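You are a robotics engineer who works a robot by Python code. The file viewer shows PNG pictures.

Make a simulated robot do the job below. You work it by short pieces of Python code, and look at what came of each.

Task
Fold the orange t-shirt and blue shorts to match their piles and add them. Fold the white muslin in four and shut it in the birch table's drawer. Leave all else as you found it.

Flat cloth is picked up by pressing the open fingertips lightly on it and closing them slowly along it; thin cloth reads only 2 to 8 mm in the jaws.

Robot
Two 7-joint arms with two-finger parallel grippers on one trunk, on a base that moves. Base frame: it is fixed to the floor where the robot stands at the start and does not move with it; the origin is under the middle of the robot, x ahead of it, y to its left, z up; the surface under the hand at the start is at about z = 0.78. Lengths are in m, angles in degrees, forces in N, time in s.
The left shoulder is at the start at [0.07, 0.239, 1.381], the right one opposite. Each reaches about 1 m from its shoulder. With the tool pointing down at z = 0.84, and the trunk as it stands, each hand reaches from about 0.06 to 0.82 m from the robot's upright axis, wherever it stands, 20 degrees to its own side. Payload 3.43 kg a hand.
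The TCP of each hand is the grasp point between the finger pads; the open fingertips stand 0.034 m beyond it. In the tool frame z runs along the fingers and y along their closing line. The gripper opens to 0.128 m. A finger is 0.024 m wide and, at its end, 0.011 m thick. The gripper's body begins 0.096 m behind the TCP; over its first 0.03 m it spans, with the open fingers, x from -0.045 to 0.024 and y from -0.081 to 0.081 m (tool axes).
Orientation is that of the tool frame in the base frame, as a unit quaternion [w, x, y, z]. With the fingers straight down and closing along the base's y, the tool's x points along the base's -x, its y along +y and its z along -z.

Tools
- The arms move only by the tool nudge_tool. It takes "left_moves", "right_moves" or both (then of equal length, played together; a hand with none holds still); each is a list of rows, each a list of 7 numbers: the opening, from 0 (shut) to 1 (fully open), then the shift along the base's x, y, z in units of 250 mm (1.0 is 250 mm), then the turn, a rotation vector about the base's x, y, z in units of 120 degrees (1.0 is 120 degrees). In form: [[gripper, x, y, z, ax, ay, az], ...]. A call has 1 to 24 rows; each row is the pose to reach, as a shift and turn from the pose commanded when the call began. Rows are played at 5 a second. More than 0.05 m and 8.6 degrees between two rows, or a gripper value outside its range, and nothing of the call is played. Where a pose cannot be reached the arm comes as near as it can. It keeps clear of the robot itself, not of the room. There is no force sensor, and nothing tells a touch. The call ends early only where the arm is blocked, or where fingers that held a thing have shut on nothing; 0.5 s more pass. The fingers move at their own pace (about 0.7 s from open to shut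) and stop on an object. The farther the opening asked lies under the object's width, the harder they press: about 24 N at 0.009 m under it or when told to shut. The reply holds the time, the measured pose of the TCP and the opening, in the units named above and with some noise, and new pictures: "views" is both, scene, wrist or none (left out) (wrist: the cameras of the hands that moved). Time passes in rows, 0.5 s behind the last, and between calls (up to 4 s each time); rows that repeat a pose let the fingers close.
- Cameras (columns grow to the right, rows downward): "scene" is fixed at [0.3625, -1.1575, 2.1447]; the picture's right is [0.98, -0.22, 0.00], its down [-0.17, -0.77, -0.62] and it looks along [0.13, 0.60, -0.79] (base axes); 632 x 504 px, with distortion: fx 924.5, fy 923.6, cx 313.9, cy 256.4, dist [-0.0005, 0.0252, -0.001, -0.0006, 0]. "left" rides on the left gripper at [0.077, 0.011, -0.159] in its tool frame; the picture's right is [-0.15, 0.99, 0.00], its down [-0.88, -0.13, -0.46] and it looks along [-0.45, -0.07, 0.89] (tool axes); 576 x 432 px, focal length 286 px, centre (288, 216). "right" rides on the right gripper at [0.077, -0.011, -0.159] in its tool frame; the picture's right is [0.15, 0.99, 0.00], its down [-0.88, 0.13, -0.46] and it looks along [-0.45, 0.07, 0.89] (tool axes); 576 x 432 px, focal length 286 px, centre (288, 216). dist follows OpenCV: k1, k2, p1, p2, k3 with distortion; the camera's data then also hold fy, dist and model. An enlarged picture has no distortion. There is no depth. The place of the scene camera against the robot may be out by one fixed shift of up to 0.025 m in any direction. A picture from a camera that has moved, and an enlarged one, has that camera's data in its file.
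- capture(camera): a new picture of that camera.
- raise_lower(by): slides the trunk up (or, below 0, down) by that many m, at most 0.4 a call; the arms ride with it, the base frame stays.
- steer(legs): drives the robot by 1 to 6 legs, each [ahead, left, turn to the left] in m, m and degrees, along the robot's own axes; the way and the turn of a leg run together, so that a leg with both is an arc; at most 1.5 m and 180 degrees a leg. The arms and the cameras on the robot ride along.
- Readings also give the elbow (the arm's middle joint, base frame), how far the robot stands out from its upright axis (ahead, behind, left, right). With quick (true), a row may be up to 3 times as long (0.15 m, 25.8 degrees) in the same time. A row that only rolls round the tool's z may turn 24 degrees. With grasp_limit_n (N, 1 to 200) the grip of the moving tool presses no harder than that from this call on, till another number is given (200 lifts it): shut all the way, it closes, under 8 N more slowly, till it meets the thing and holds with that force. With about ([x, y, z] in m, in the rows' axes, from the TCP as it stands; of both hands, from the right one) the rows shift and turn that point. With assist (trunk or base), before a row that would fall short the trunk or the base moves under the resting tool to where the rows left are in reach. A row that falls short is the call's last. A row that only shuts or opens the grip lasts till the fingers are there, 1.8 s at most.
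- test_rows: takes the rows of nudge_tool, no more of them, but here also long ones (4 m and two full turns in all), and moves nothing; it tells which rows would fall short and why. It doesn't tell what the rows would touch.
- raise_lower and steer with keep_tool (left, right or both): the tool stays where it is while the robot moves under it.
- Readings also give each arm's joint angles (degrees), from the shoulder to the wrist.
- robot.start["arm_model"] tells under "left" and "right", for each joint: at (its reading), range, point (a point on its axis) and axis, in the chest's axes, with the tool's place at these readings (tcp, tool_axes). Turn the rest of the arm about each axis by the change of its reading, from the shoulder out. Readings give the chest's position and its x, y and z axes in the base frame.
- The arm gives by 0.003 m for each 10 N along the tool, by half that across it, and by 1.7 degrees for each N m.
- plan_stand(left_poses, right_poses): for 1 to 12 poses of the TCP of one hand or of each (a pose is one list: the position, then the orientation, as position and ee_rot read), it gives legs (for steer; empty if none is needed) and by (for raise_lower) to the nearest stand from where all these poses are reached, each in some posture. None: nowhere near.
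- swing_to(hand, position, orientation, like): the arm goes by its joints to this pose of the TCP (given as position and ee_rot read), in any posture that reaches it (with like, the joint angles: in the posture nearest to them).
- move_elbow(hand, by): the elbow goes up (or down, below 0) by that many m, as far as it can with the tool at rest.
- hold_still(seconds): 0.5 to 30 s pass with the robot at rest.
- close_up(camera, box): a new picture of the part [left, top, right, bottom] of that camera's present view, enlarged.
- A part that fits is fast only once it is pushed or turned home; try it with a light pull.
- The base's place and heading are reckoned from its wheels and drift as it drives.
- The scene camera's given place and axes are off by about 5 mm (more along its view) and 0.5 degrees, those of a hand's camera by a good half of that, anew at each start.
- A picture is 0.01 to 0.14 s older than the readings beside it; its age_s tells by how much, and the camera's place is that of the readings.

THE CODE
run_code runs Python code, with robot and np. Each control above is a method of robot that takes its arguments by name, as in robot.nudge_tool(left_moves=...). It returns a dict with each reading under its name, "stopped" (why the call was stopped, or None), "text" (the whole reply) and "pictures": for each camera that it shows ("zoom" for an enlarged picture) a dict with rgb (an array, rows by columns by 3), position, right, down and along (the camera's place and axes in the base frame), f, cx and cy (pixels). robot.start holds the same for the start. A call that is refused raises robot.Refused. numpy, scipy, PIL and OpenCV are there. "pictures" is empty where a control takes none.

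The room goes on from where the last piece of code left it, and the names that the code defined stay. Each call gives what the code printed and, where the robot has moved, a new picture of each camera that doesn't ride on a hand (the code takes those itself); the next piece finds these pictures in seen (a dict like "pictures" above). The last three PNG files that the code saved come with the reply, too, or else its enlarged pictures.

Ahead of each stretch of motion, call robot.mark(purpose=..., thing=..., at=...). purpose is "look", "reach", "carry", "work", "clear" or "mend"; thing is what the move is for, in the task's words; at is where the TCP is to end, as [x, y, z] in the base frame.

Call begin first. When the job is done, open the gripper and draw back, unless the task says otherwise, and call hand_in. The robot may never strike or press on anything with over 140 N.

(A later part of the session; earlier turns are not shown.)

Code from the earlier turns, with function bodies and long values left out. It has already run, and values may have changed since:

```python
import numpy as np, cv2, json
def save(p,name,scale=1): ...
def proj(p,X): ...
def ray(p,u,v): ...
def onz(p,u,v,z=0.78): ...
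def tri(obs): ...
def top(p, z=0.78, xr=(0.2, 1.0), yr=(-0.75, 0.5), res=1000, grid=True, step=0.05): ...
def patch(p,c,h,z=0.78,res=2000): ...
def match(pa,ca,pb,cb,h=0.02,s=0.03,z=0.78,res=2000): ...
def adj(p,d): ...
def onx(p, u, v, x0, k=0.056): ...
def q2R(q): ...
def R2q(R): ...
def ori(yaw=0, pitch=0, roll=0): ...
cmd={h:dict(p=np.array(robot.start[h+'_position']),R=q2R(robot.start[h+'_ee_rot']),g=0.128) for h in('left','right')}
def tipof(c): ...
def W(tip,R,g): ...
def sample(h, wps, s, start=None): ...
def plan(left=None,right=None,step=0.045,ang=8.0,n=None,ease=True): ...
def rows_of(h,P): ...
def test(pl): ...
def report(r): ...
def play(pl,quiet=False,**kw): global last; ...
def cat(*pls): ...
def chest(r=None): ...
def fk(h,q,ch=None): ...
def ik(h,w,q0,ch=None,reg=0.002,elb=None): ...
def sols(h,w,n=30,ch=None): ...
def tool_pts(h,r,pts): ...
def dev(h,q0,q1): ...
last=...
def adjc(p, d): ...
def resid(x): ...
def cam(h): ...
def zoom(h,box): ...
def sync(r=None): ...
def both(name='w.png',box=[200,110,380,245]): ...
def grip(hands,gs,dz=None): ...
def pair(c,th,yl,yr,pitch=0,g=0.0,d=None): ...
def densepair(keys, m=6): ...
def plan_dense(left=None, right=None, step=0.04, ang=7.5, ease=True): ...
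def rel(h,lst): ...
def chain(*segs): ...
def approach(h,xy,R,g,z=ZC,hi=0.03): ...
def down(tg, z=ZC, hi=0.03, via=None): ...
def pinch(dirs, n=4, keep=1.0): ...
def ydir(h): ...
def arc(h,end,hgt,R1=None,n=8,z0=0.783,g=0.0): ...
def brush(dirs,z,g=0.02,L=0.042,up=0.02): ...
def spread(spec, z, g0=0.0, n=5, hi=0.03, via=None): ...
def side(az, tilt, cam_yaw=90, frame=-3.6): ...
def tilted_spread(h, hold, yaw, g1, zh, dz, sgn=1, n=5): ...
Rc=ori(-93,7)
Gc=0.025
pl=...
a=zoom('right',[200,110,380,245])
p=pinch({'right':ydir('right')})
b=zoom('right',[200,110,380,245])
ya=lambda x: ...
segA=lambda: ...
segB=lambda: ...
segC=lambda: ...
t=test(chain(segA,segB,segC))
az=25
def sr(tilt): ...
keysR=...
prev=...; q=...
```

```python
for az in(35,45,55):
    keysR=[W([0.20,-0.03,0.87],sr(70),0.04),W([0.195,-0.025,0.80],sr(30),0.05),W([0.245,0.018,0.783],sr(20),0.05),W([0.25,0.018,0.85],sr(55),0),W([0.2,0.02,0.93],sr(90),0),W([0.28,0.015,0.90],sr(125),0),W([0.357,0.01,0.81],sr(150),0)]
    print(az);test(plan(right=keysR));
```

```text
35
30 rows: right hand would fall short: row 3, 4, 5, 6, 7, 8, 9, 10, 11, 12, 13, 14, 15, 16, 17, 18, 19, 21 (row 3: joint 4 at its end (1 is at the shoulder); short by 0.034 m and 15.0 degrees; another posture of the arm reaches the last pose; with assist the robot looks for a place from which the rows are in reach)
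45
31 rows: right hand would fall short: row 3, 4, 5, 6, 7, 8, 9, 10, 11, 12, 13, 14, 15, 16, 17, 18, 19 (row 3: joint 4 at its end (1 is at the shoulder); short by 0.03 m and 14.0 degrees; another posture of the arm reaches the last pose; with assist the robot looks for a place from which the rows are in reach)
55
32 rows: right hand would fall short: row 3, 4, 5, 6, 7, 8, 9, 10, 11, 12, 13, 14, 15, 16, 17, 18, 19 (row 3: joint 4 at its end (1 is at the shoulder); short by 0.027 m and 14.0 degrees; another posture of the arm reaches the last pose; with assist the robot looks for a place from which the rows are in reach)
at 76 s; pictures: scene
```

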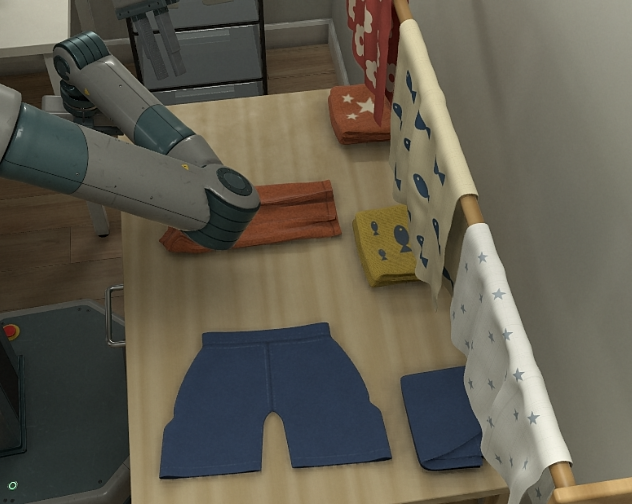

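```python
def track(h,keys,q=None,ch=None,m=3,start=None):
    q=np.array(last[h+'_joint angles']) if q is None else q; prev=start or cmd[h]
    for w in keys:
        em=0
        for k in sample(h,[w],np.linspace(0,1,m+1)[1:],start=prev):
            q,e=ik(h,k,q,ch);em=max(em,e)
        prev=w;P=fk(h,q,ch)[2];print(h[0],tipof(w).round(2),q.round(0),round(em,2),'elb',P[3].round(2),'wr',P[5].round(2),'d %.2f'%np.linalg.norm(P[5]-P[1]))
    return q
c0,C0=chest(); ch=(c0+[-0.14,0,0],C0)
az=20
keysR=[W([0.19,-0.01,0.87],sr(65),0.04),W([0.195,-0.005,0.80],sr(30),0.05),W([0.245,0.018,0.783],sr(20),0.05),W([0.25,0.018,0.85],sr(55),0),W([0.2,0.02,0.93],sr(90),0),W([0.28,0.015,0.90],sr(125),0),W([0.357,0.01,0.81],sr(150),0)]
track('right',keysR,ch=ch)
a2=-15
keysL=[W([0.41,0.01,0.79],ori(0,0,0),0.09),W([0.275,0.018,0.79],ori(0,0,0),0.09),W([0.3,0.2,0.9],ori(45,10,-25),0.04),W([0.19,0.05,0.81],side(a2,28),0.04),W([0.25,0.02,0.785],side(a2,22),0.04),W([0.4,0.15,0.98],side(a2,25),0),W([0.81,0.21,0.94],side(a2,22),0),W([0.735,0.215,0.828],side(a2,25),0)]
track('left',keysL,ch=ch);
```

```text
r [ 0.19 -0.01  0.87] [  81.   -4. -146.  137. -163.   83.   75.] 3.22 elb [ 0.35 -0.19  1.29] wr [ 0.08 -0.06  1.12] d 0.35
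r [ 0.2 -0.   0.8] [  60.  -13. -146.  118. -163.  114.   65.] 11.54 elb [ 0.27 -0.12  1.15] wr [0.   0.02 1.01] d 0.46
r [0.24 0.02 0.78] [  60.  -16. -146.  107. -163.  114.   62.] 13.52 elb [ 0.27 -0.1   1.15] wr [0.03 0.06 0.97] d 0.51
r [0.25 0.02 0.85] [  80.   -7. -146.  127. -163.   84.   72.] 9.7 elb [ 0.34 -0.16  1.28] wr [ 0.1  -0.03  1.08] d 0.41
r [0.2  0.02 0.93] [  77.   22. -117.  134. -133.   60.   37.] 1.0 elb [ 0.32 -0.37  1.28] wr [ 0.19 -0.07  1.18] d 0.37
r [0.28 0.02 0.9 ] [  68.   24. -102.   92.  -69.   63.  -23.] 0.0 elb [ 0.3  -0.38  1.23] wr [ 0.42 -0.09  1.11] d 0.58
r [0.36 0.01 0.81] [ 56.  -6. -98.  10. -52. 102. -64.] 2.01 elb [ 0.28 -0.16  1.14] wr [ 0.55 -0.1   0.95] d 0.77
l [0.41 0.01 0.79] [  61.   13.  -97.   82. -117.   74. -105.] 0.0 elb [0.3  0.31 1.17] wr [0.41 0.01 1.06] d 0.62
l [0.28 0.02 0.79] [  56.   18. -101.  105. -128.   80.  -86.] 0.0 elb [0.27 0.35 1.14] wr [0.27 0.02 1.06] d 0.52
l [0.3 0.2 0.9] [  49.   61.  -84.  127. -125.   51.  -64.] 0.0 elb [0.11 0.6  1.23] wr [0.25 0.31 1.14] d 0.41
l [0.19 0.05 0.81] [ -44.   -3.  -15.  117. -163.   14. -115.] 0.0 elb [-0.34  0.21  1.05] wr [-0.04  0.13  0.93] d 0.46
l [0.25 0.02 0.78] [ -34.   -4.  -18.  105. -163.    5. -116.] 0.0 elb [-0.28  0.2   1.01] wr [0.01 0.1  0.88] d 0.52
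l [0.4  0.15 0.98] [ -14.    1.   -2.  133. -160.   56. -102.] 0.0 elb [-0.14  0.25  0.96] wr [0.17 0.23 1.09] d 0.38
l [0.81 0.21 0.94] [  42.    5.   -3.   46. -128.   28. -135.] 0.0 elb [0.24 0.28 1.08] wr [0.57 0.29 1.04] d 0.73
l [0.74 0.21 0.83] [  31.    6.   -3.   48. -119.   25. -145.] 0.0 elb [0.18 0.29 1.03] wr [0.5  0.3  0.94] d 0.73
at 76 s; pictures: none, as the robot has not moved
```

```python
for a2 in(-20,-30,-40):
    pl=plan(left=[W([0.22,0.16,0.83],side(a2,35),0.04),W([0.195,0.05,0.795],side(a2,25),0.04),W([0.25,0.02,0.785],side(a2,22),0.04),W([0.33,0.10,0.90],side(a2,22),0),W([0.45,0.18,0.97],side(a2,22),0),W([0.81,0.21,0.94],side(a2,22),0),W([0.735,0.215,0.828],side(a2,25),0)])
    print(a2);test(pl)
for p0 in(35,25,15):
    pl=plan(right=[W([0.35,0.011,0.83],ori(-3,p0),0.03),W([0.357,0.011,0.785],ori(-3,p0),0.03),W([0.345,0.012,0.86],ori(-3,p0-15),0),W([0.30,0.015,0.92],ori(-3,0),0),W([0.175,0.022,0.93],ori(-3,-25),0),W([0.28,0.016,0.90],ori(-3,-45),0),W([0.37,0.011,0.805],ori(-3,-65),0)])
    print(p0);test(pl)
```

```text
-20
30 rows: every row is in reach
-30
30 rows: every row is in reach
-40
30 rows: every row is in reach
35
29 rows: every row is in reach
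25
28 rows: every row is in reach
15
27 rows: every row is in reach
at 76 s; pictures: scene
```

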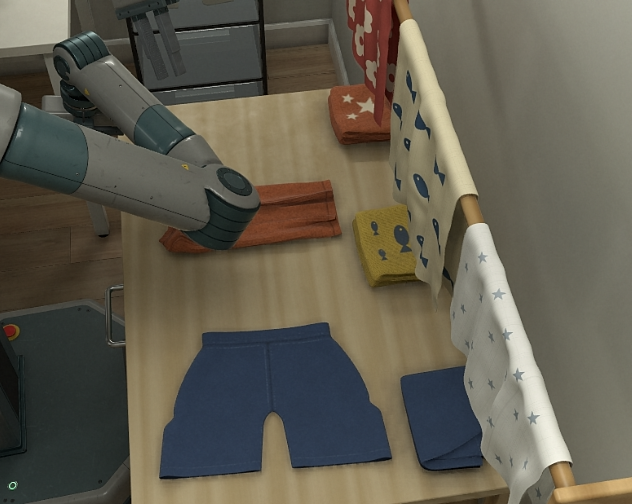

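```python
sync()
Rc=ori(-3,30);Gc=0.038
pl=down({'right':((0.362,0.014),Rc,Gc,0.7835)},hi=0.035)
t=test(pl)
if 'every row' in t['text']:
    robot.mark(purpose='mend',thing='orange t-shirt',at=[0.345,0.014,0.815])
    play(pl); a=zoom('right',[200,110,380,245])
    robot.mark(purpose='work',thing='orange t-shirt',at=[0.345,0.014,0.815])
    play(pinch({'right':None},n=5)); b=zoom('right',[200,110,380,245])
    save(np.hstack([a['rgb'],b['rgb']]),'w.png')
```

```text
16 rows: every row is in reach
left tip [0.3993 0.2606 0.9297] err mm [-0.2  0.  -0.1] deg 0.3 gap 0.0389 elbow [0.1549, 0.65, 1.289] q [39.7, 77.4, -77.9, 128.3, -106.0, 34.5, -86.6]
right tip [0.3624 0.0131 0.7877] err mm [ 0.2 -0.5  4.1] deg 0.9 gap 0.0362 elbow [0.447, -0.181, 1.183] q [65.7, -4.9, -139.2, 116.3, -154.0, 90.9, -30.5]
t 80.4 stopped None chest [0.0029, 0.0027, 1.3802]
left tip [0.3992 0.2605 0.93  ] err mm [-0.3 -0.1  0.2] deg 0.3 gap 0.0389 elbow [0.155, 0.651, 1.289] q [39.7, 77.4, -77.9, 128.3, -105.9, 34.5, -86.7]
right tip [0.362  0.0129 0.7875] err mm [-0.2 -0.7  3.9] deg 0.8 gap 0.003 elbow [0.447, -0.182, 1.183] q [65.7, -4.9, -139.2, 116.3, -154.2, 90.9, -30.3]
t 87.3 stopped None chest [0.0028, 0.0023, 1.3802]
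at 87 s; pictures: scene, w.png
```

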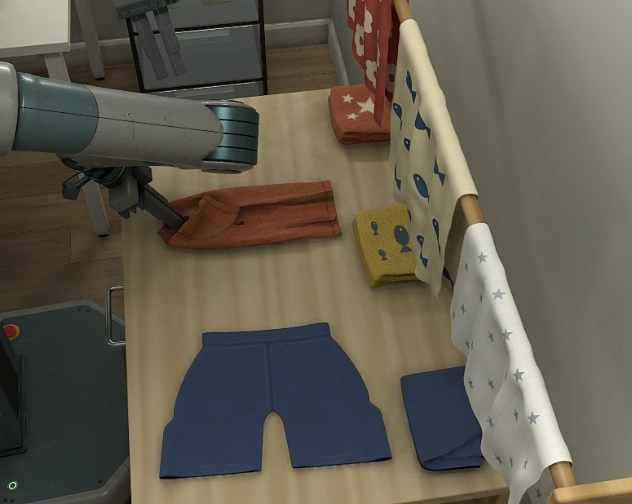

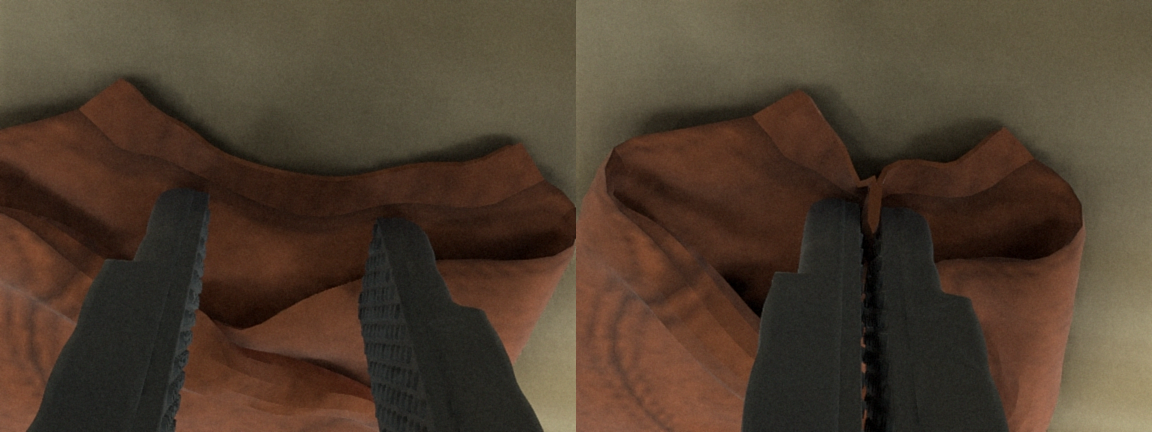

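```python
ya=lambda x:0.012+0.06*(0.36-x)
segA=lambda:plan(right=[W([0.35,ya(0.35),0.86],ori(-3,15),0),W([0.31,ya(0.31),0.92],ori(-3,-5),0),W([0.225,ya(0.225),0.935],ori(-3,-20),0)],step=0.035)
t=test(segA())
if 'every row' in t['text']:
    robot.mark(purpose='work',thing='orange t-shirt',at=[0.235,0.02,0.967])
    play(segA())
    A=cam('left');B=cam('right');S1=cam('scene')
    save(np.hstack([A['rgb'],B['rgb']]),'w.png',1.3)
    save(np.hstack([top(p,0.785,(0.18,0.60),(-0.2,0.18),1700,step=0.02) for p in (A,B)]),'t.png')
```

```text
9 rows: every row is in reach
left tip [0.3995 0.2607 0.9298] err mm [0.  0.1 0. ] deg 0.3 gap 0.0389 elbow [0.155, 0.6509, 1.29] q [39.6, 77.4, -77.9, 128.4, -106.1, 34.4, -86.6]
right tip [0.2257 0.0195 0.9352] err mm [ 0.6 -0.4  0.3] deg 0.4 gap 0.003 elbow [0.489, -0.255, 1.286] q [79.1, 6.0, -116.4, 127.9, -98.9, 64.7, -55.2]
t 89.7 stopped None chest [0.0041, 0.0026, 1.3809]
at 90 s; pictures: scene, w.png, t.png
```

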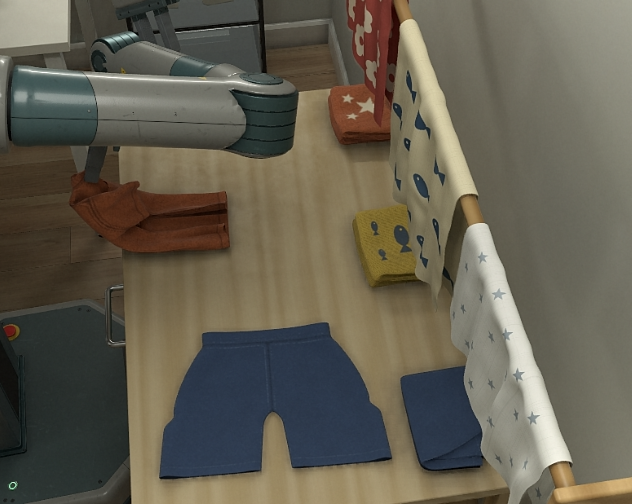

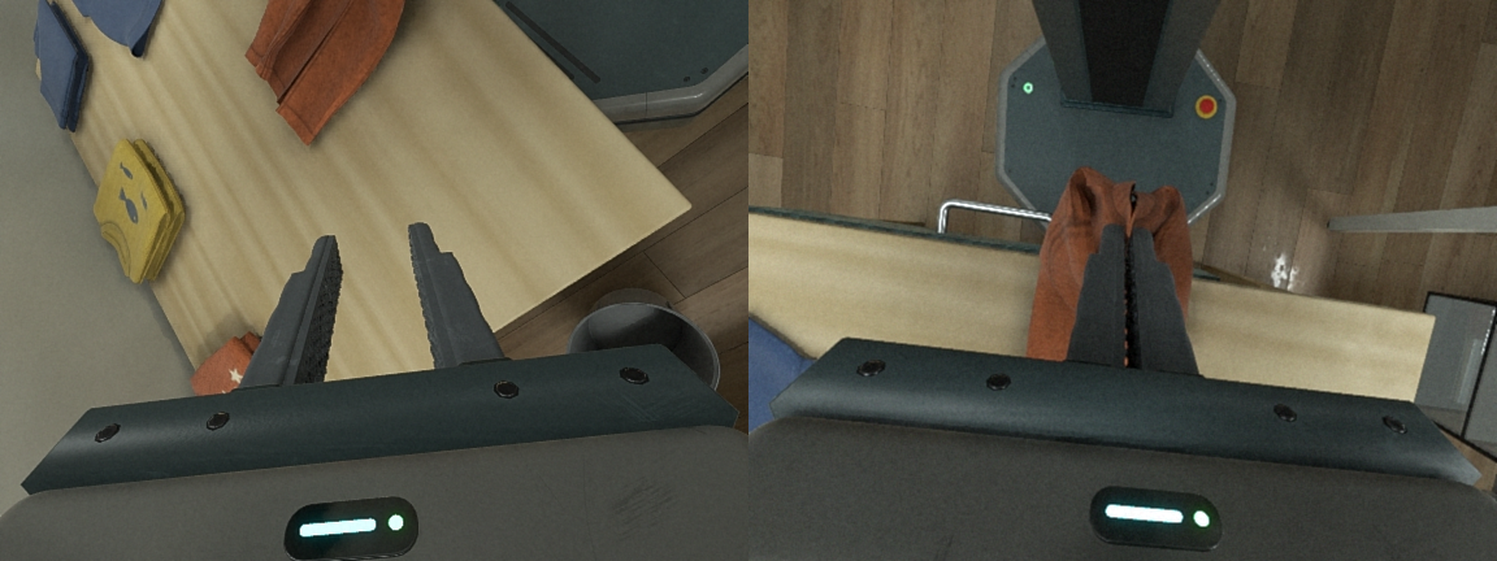

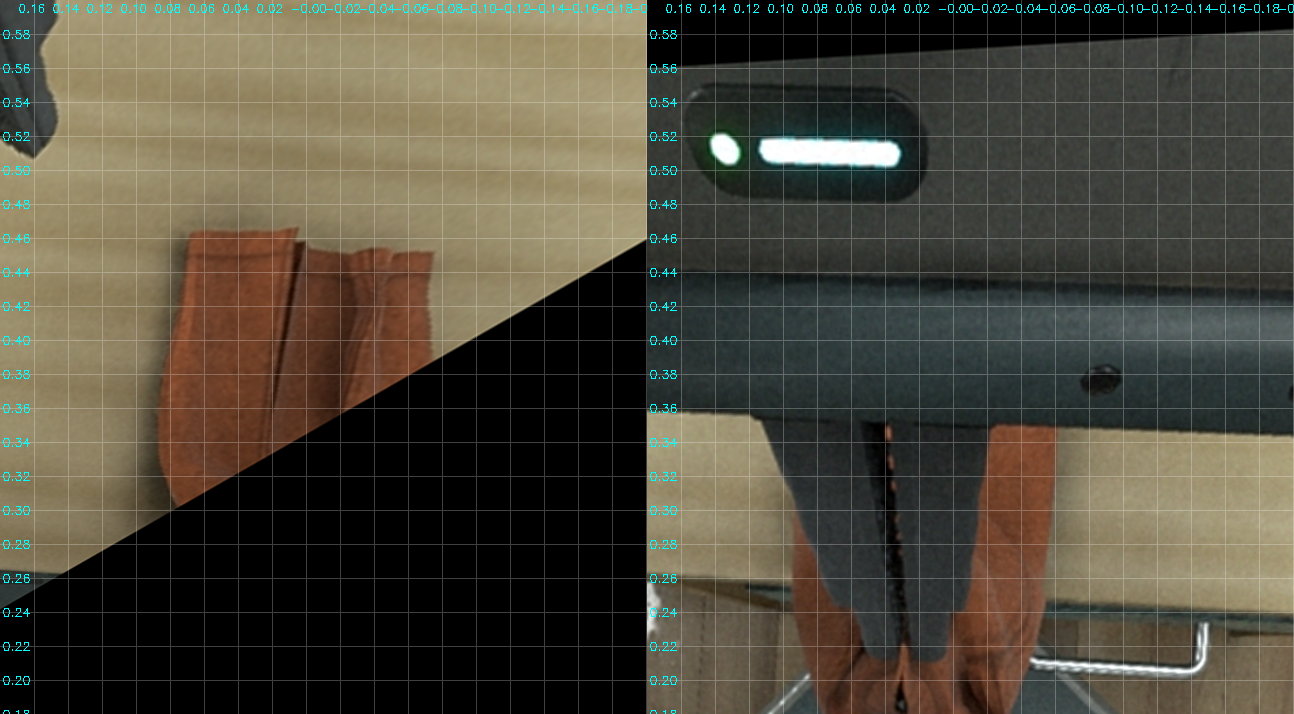

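```python
segB=lambda:plan(right=[W([0.153,ya(0.153),0.94],ori(-3,-28),0)],step=0.03)
segC=lambda:plan(right=[W([0.24,ya(0.24),0.91],ori(-3,-45),0),W([0.37,0.011,0.81],ori(-3,-65),0)])
t=test(chain(segB,segC))
if 'every row' in t['text']:
    robot.mark(purpose='work',thing='orange t-shirt',at=[0.17,0.025,0.97])
    play(segB())
    A=cam('left');B=cam('right');S1=cam('scene')
    save(zoom('scene',[0,140,240,290]),'z1.png',1.6)
    save(np.hstack([top(p,0.785,(0.18,0.60),(-0.2,0.18),1700,step=0.02) for p in (A,S1)]),'t.png')
```

```text
12 rows: every row is in reach
left tip [0.3995 0.2607 0.9298] err mm [0.  0.1 0. ] deg 0.3 gap 0.0389 elbow [0.155, 0.6509, 1.29] q [39.6, 77.4, -77.9, 128.3, -106.1, 34.4, -86.6]
right tip [0.1538 0.0239 0.94  ] err mm [ 0.8 -0.5 -0. ] deg 0.2 gap 0.003 elbow [0.48, -0.239, 1.253] q [74.6, 3.8, -116.7, 130.3, -97.3, 62.2, -51.9]
t 91.2 stopped None chest [0.0039, 0.0027, 1.3809]
at 91 s; pictures: scene, z1.png, t.png
```

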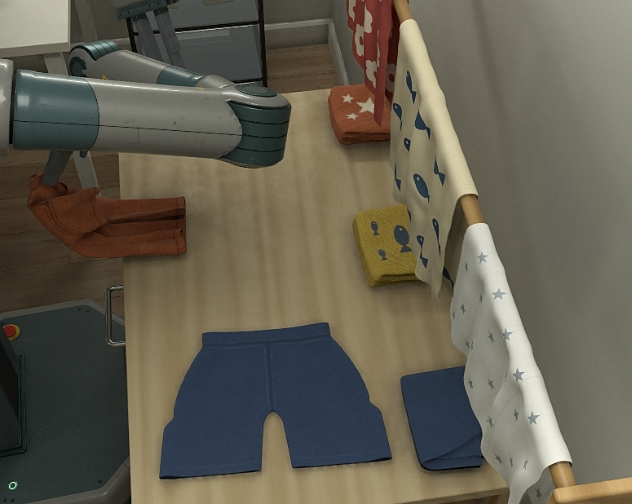

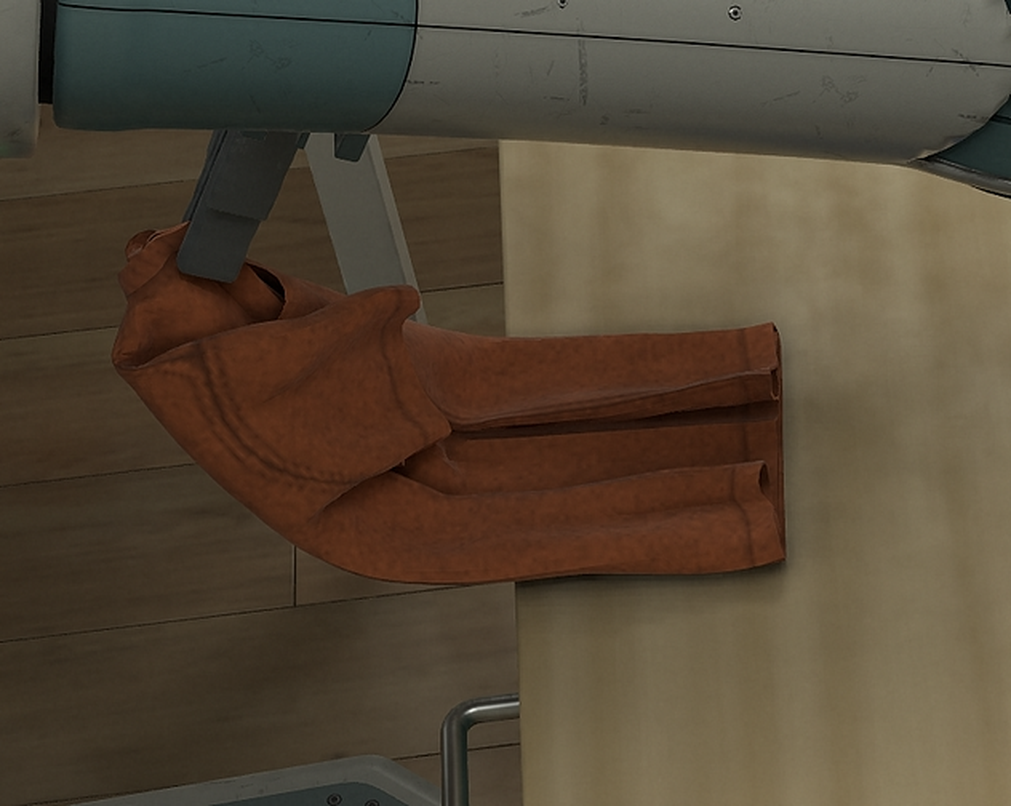

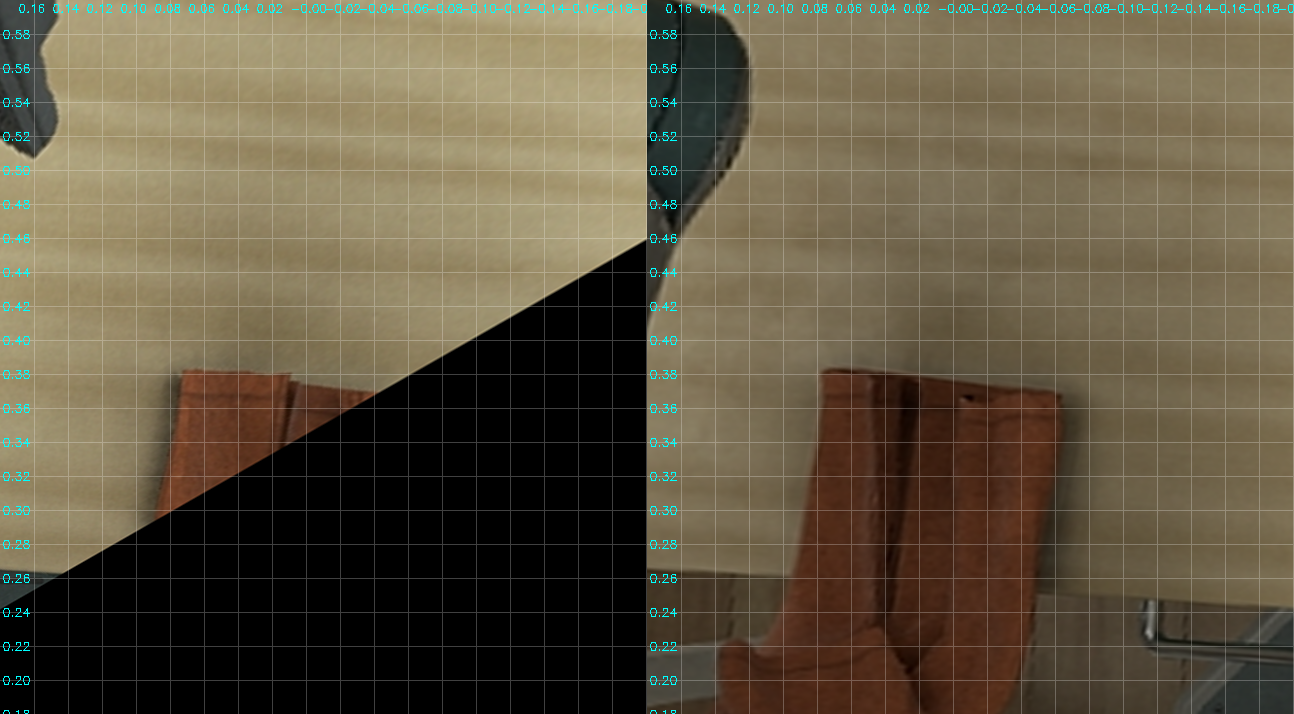

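```python
segC=lambda:plan(right=[W([0.235,0.022,0.93],ori(-5,-42),0),W([0.315,0.014,0.885],ori(-6,-55),0),W([0.362,0.009,0.818],ori(-6,-66),0)],step=0.04)
t=test(segC())
if 'every row' in t['text']:
    robot.mark(purpose='work',thing='orange t-shirt',at=[0.393,0.009,0.832])
    play(segC())
    A=cam('left');B=cam('right');S1=cam('scene')
    save(zoom('scene',[60,150,260,290]),'z1.png',1.6)
    save(np.hstack([A['rgb'],B['rgb']]),'w.png',1.3)
    save(np.hstack([top(p,0.795,(0.16,0.50),(-0.15,0.18),1700,step=0.02) for p in (A,S1)]),'t.png')
```

```text
8 rows: every row is in reach
left tip [0.3995 0.2607 0.9298] err mm [0.  0.1 0. ] deg 0.3 gap 0.0389 elbow [0.155, 0.6509, 1.29] q [39.6, 77.4, -77.9, 128.5, -106.3, 34.4, -86.5]
right tip [0.3621 0.0085 0.8179] err mm [ 0.1 -0.4 -0.2] deg 0.4 gap 0.003 elbow [0.415, -0.184, 1.132] q [55.6, -3.3, -108.8, 38.7, -54.7, 102.8, -133.4]
t 93.7 stopped None chest [0.0044, 0.0029, 1.3809]
at 95 s; pictures: scene, z1.png, w.png, t.png
```

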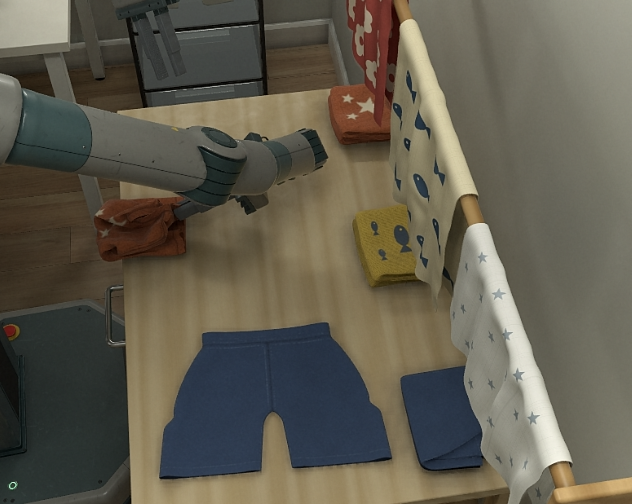

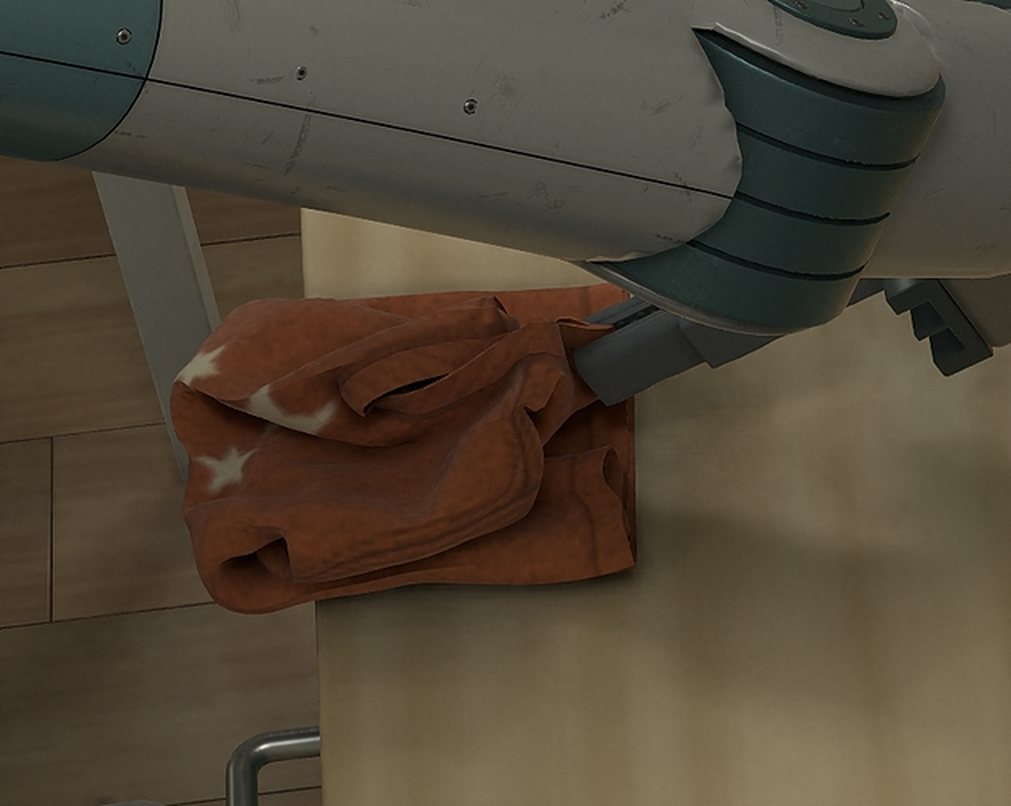

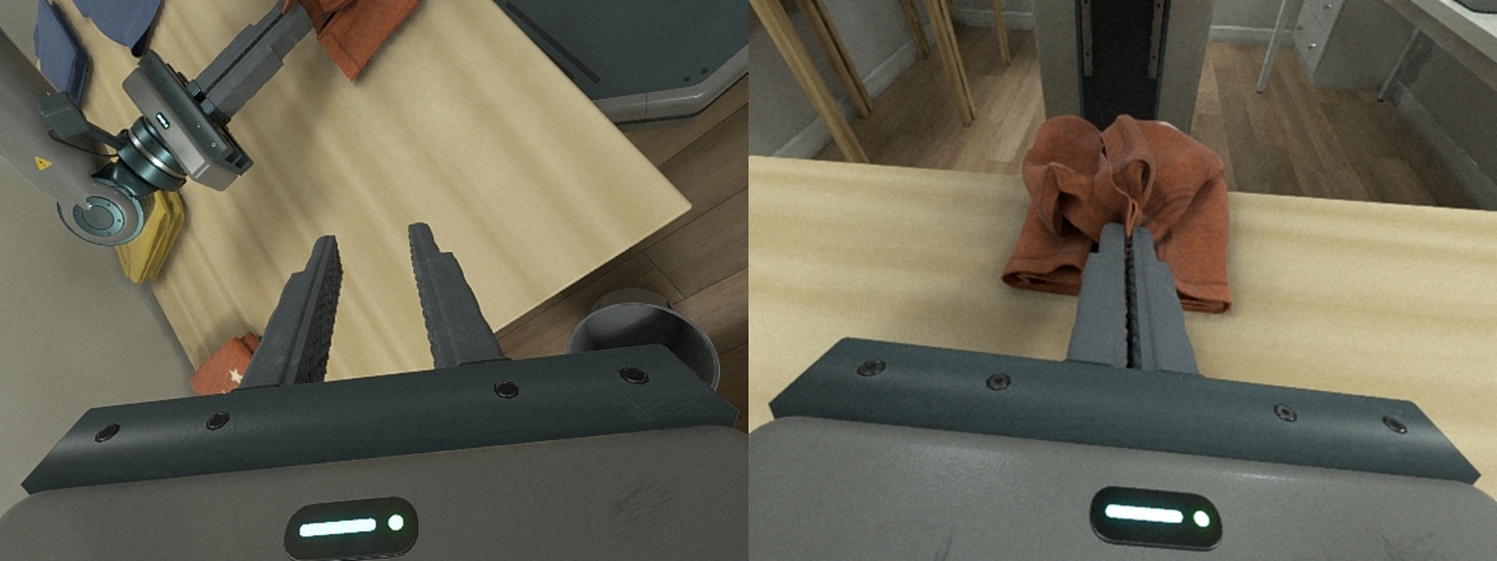

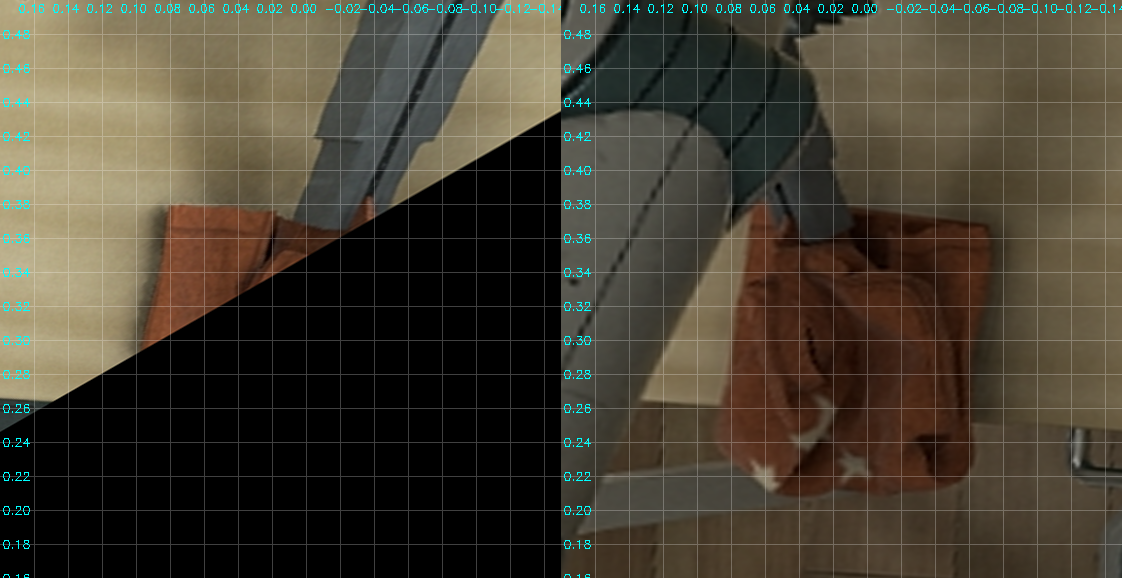

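```python
a=zoom('right',[180,75,390,250]);save(a,'z1.png',2)
b=zoom('scene',[85,180,200,275]);save(b,'z2.png',1.8)
```

```text
at 98 s; pictures: z1.png, z2.png
```

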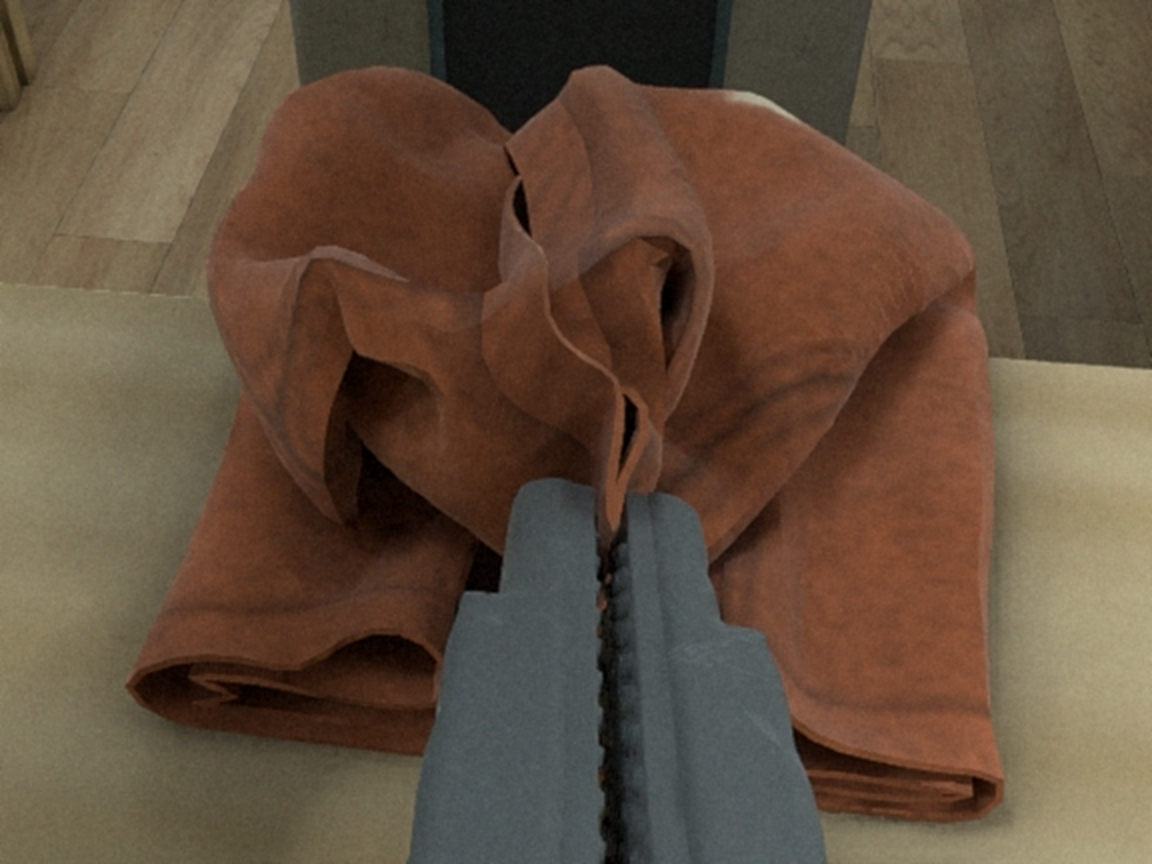

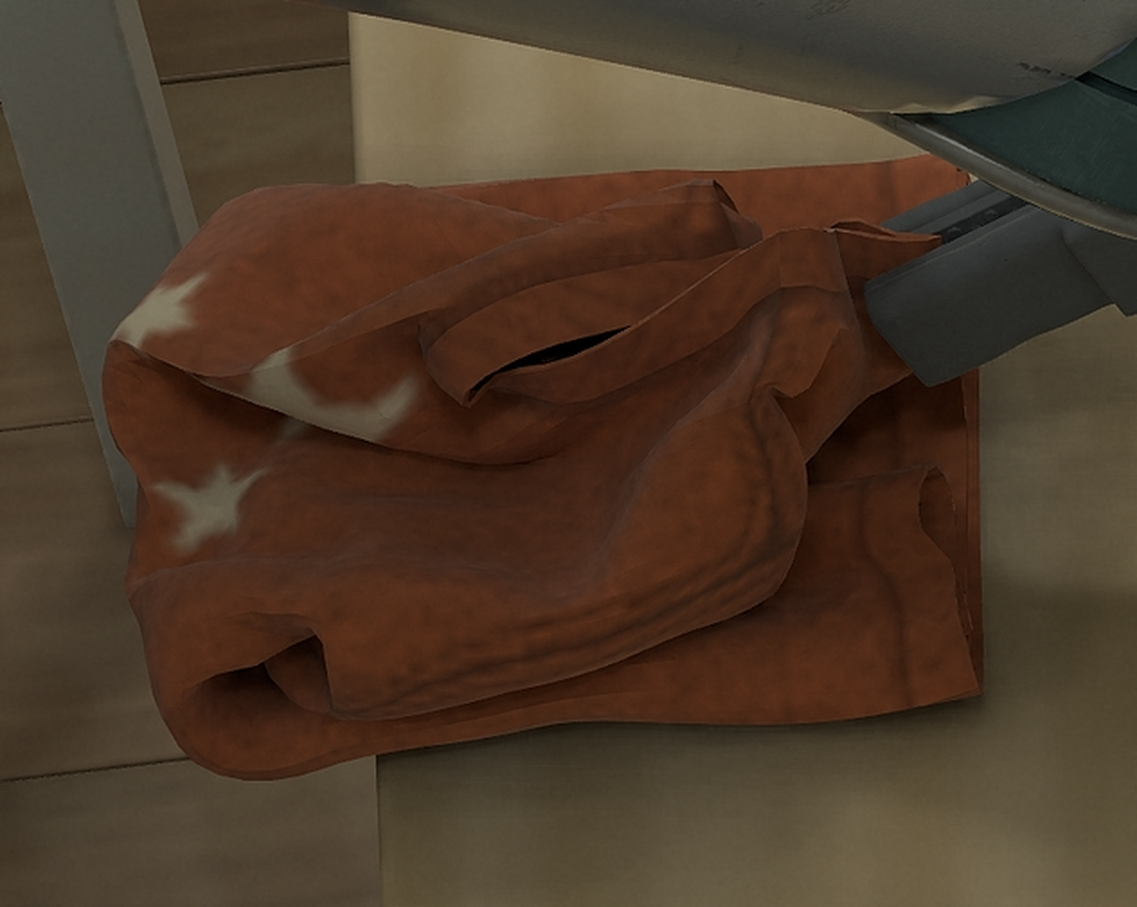

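```python
RLp=ori(-6,-12)
s1=lambda:plan(right=[W([0.315,0.014,0.885],ori(-6,-55),0),W([0.235,0.022,0.935],ori(-5,-35),0),W([0.165,0.026,0.945],ori(-5,-8),0)],
               left=[W([0.41,0.25,0.92],ori(35,6,-32),0.05),W([0.40,0.20,0.89],ori(20,0,-25),0.07),W([0.375,0.12,0.85],ori(5,-8,-15),0.08)],step=0.04)
s2=lambda:down({'left':((0.342,0.011),RLp,0.08,0.7865)},hi=0.03)
def s3():
    Ls=[];Rs=[]
    for s in np.linspace(0,1,12)[1:]:
        xl=0.342+0.275*s; yl=0.011-0.07*(xl-0.342)
        el=np.radians(np.interp(s,[0,0.25,0.6,1],[42,28,13,1.5])); rad=np.interp(s,[0,0.25,1],[0.238,0.268,0.276])
        xr=xl-rad*np.cos(el)
        Ls.append(W([xl,yl,0.7865],RLp,0.08));Rs.append(W([xr,yl+0.07*(xl-xr),0.786+rad*np.sin(el)],ori(-4,np.interp(s,[0,1],[-8,20])),0))
    return dict(left=Ls,right=Rs)
t=test(chain(s1,s2,s3))
if 'every row' in t['text']:
    robot.mark(purpose='mend',thing='orange t-shirt',at=[0.17,0.026,0.98])
    play(s1())
    A=cam('left');B=cam('right');S1=cam('scene')
    save(zoom('scene',[0,140,240,290]),'z1.png',1.6)
    save(np.hstack([A['rgb'],B['rgb']]),'w.png',1.3)
    save(np.hstack([top(p,0.785,(0.16,0.50),(-0.15,0.18),1700,step=0.02) for p in (A,S1)]),'t.png')
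```

```text
28 rows: right hand would fall short: row 8, 9, 10, 11, 12, 13, 14, 15, 17 (row 8: the arm would meet the robot's body; short by 0.011 m and 4.0 degrees; another posture of the arm reaches the last pose; with assist the robot looks for a place from which the rows are in reach)
at 98 s; pictures: scene
```

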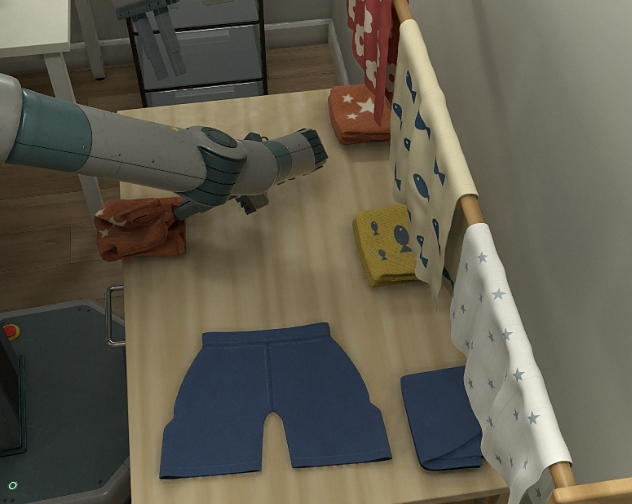

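```python
RLp=ori(-6,-22)
s1=lambda:plan(right=[W([0.315,0.014,0.885],ori(-6,-55),0),W([0.235,0.022,0.935],ori(-5,-40),0),W([0.168,0.026,0.945],ori(-5,-22),0)],
               left=[W([0.41,0.25,0.92],ori(35,6,-32),0.05),W([0.40,0.20,0.89],ori(20,-5,-25),0.07),W([0.375,0.12,0.85],ori(5,-15,-15),0.08)],step=0.04)
s2=lambda:down({'left':((0.338,0.011),RLp,0.08,0.7885)},hi=0.03)
def s3():
    Ls=[];Rs=[]
    for s in np.linspace(0,1,12)[1:]:
        xl=0.338+0.265*s; yl=0.011-0.07*(xl-0.338); pl_=np.interp(s,[0,1],[-22,-8])
        el=np.radians(np.interp(s,[0,0.25,0.6,1],[42,28,13,1.5])); rad=np.interp(s,[0,0.25,1],[0.235,0.262,0.272])
        xr=xl-rad*np.cos(el)
        Ls.append(W([xl,yl,0.785+0.0095*np.sin(np.radians(-pl_))],ori(-6,pl_),0.08));Rs.append(W([xr,yl+0.07*(xl-xr),0.786+rad*np.sin(el)],ori(-4,np.interp(s,[0,0.3,1],[-22,-18,15])),0))
    return dict(left=Ls,right=Rs)
t=test(chain(s1,s2,s3))
if 'every row' in t['text']:
    robot.mark(purpose='mend',thing='orange t-shirt',at=[0.18,0.026,0.98])
    play(s1())
    A=cam('left');B=cam('right');S1=cam('scene')
    save(zoom('scene',[0,140,240,290]),'z1.png',1.6)
    save(np.hstack([A['rgb'],B['rgb']]),'w.png',1.3)
    save(np.hstack([top(p,0.785,(0.16,0.50),(-0.15,0.18),1700,step=0.02) for p in (A,S1)]),'t.png')
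```

```text
27 rows: every row is in reach
left tip [0.3755 0.1198 0.8506] err mm [ 0.5 -0.1  0.6] deg 0.2 gap 0.0788 elbow [0.34, 0.502, 1.174] q [52.4, 42.0, -88.8, 116.1, -106.8, 71.0, -104.9]
right tip [0.1679 0.026  0.9448] err mm [-0.   0.1 -0.2] deg 0.2 gap 0.003 elbow [0.487, -0.215, 1.281] q [78.6, 0.6, -118.1, 132.5, -101.5, 62.6, -43.0]
t 100.1 stopped None chest [0.0048, 0.0018, 1.3807]
at 100 s; pictures: scene, z1.png, w.png, t.png
```

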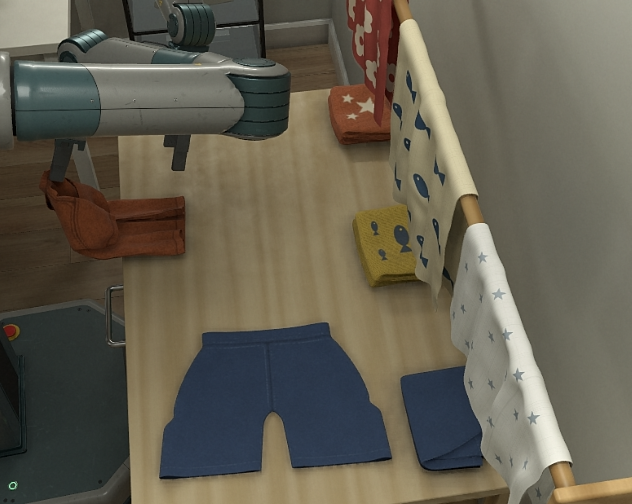

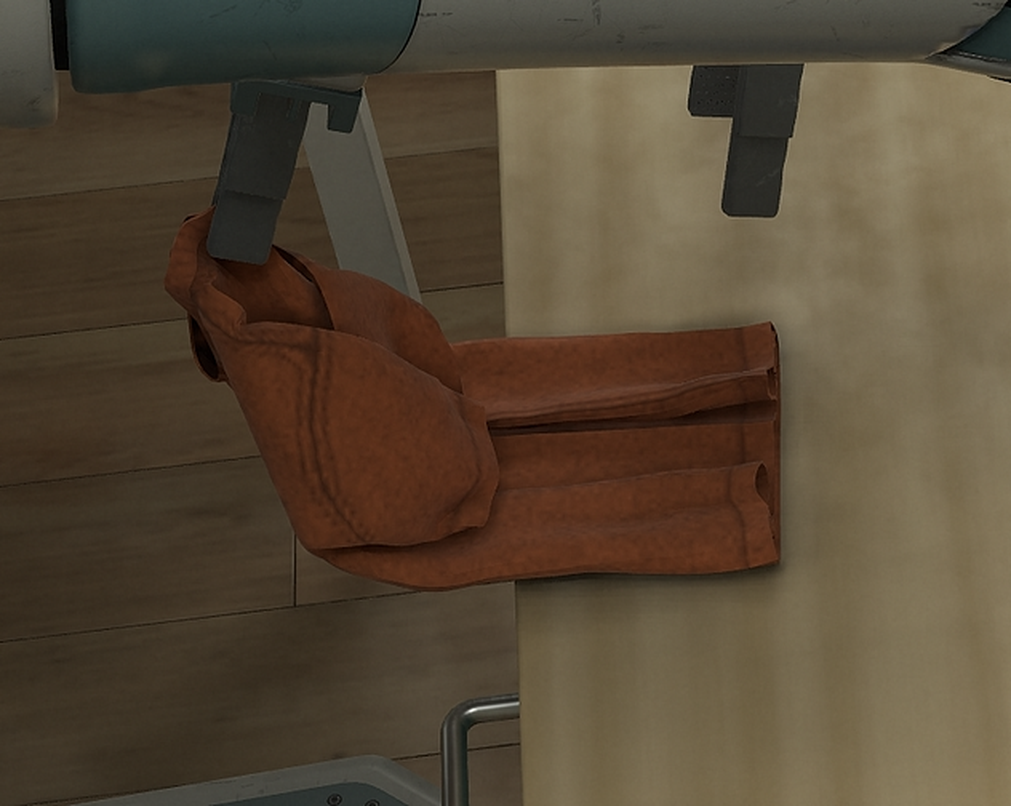

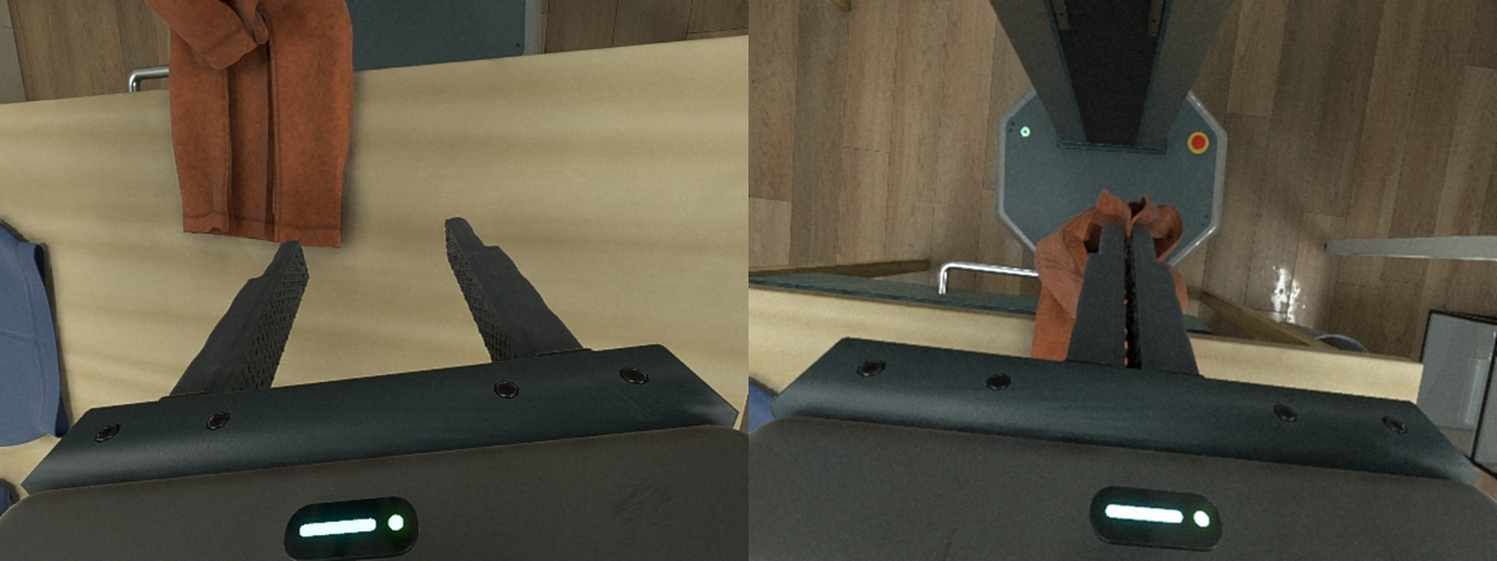

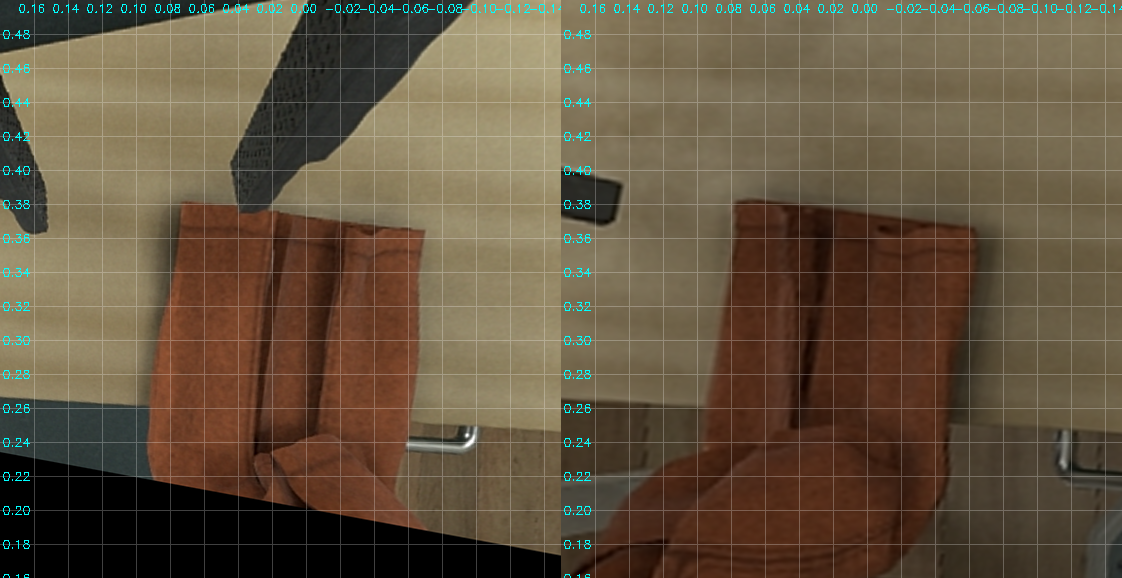

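```python
robot.mark(purpose='mend',thing='orange t-shirt',at=[0.607,-0.008,0.82])
pl=chain(s2,s3); t=test(pl)
if 'every row' in t['text']:
    play(pl)
    A=cam('left');B=cam('right');S1=cam('scene')
    save(zoom('scene',[120,150,360,300]),'z1.png',1.6)
    save(np.hstack([A['rgb'],B['rgb']]),'w.png',1.3)
```

```text
18 rows: every row is in reach
left tip [ 0.6032 -0.0092  0.7866] err mm [ 0.2 -1.6  0.3] deg 0.2 gap 0.0788 elbow [0.446, 0.244, 1.174] q [61.3, 5.0, -92.4, 59.4, -106.3, 76.0, -129.0]
right tip [0.3311 0.0119 0.7928] err mm [ 0.1  0.3 -0.3] deg 0.2 gap 0.003 elbow [0.462, -0.211, 1.207] q [69.1, -0.6, -133.8, 118.9, -143.2, 78.2, -35.8]
t 105.0 stopped None chest [0.0053, 0.0002, 1.3809]
at 105 s; pictures: scene, z1.png, w.png
```

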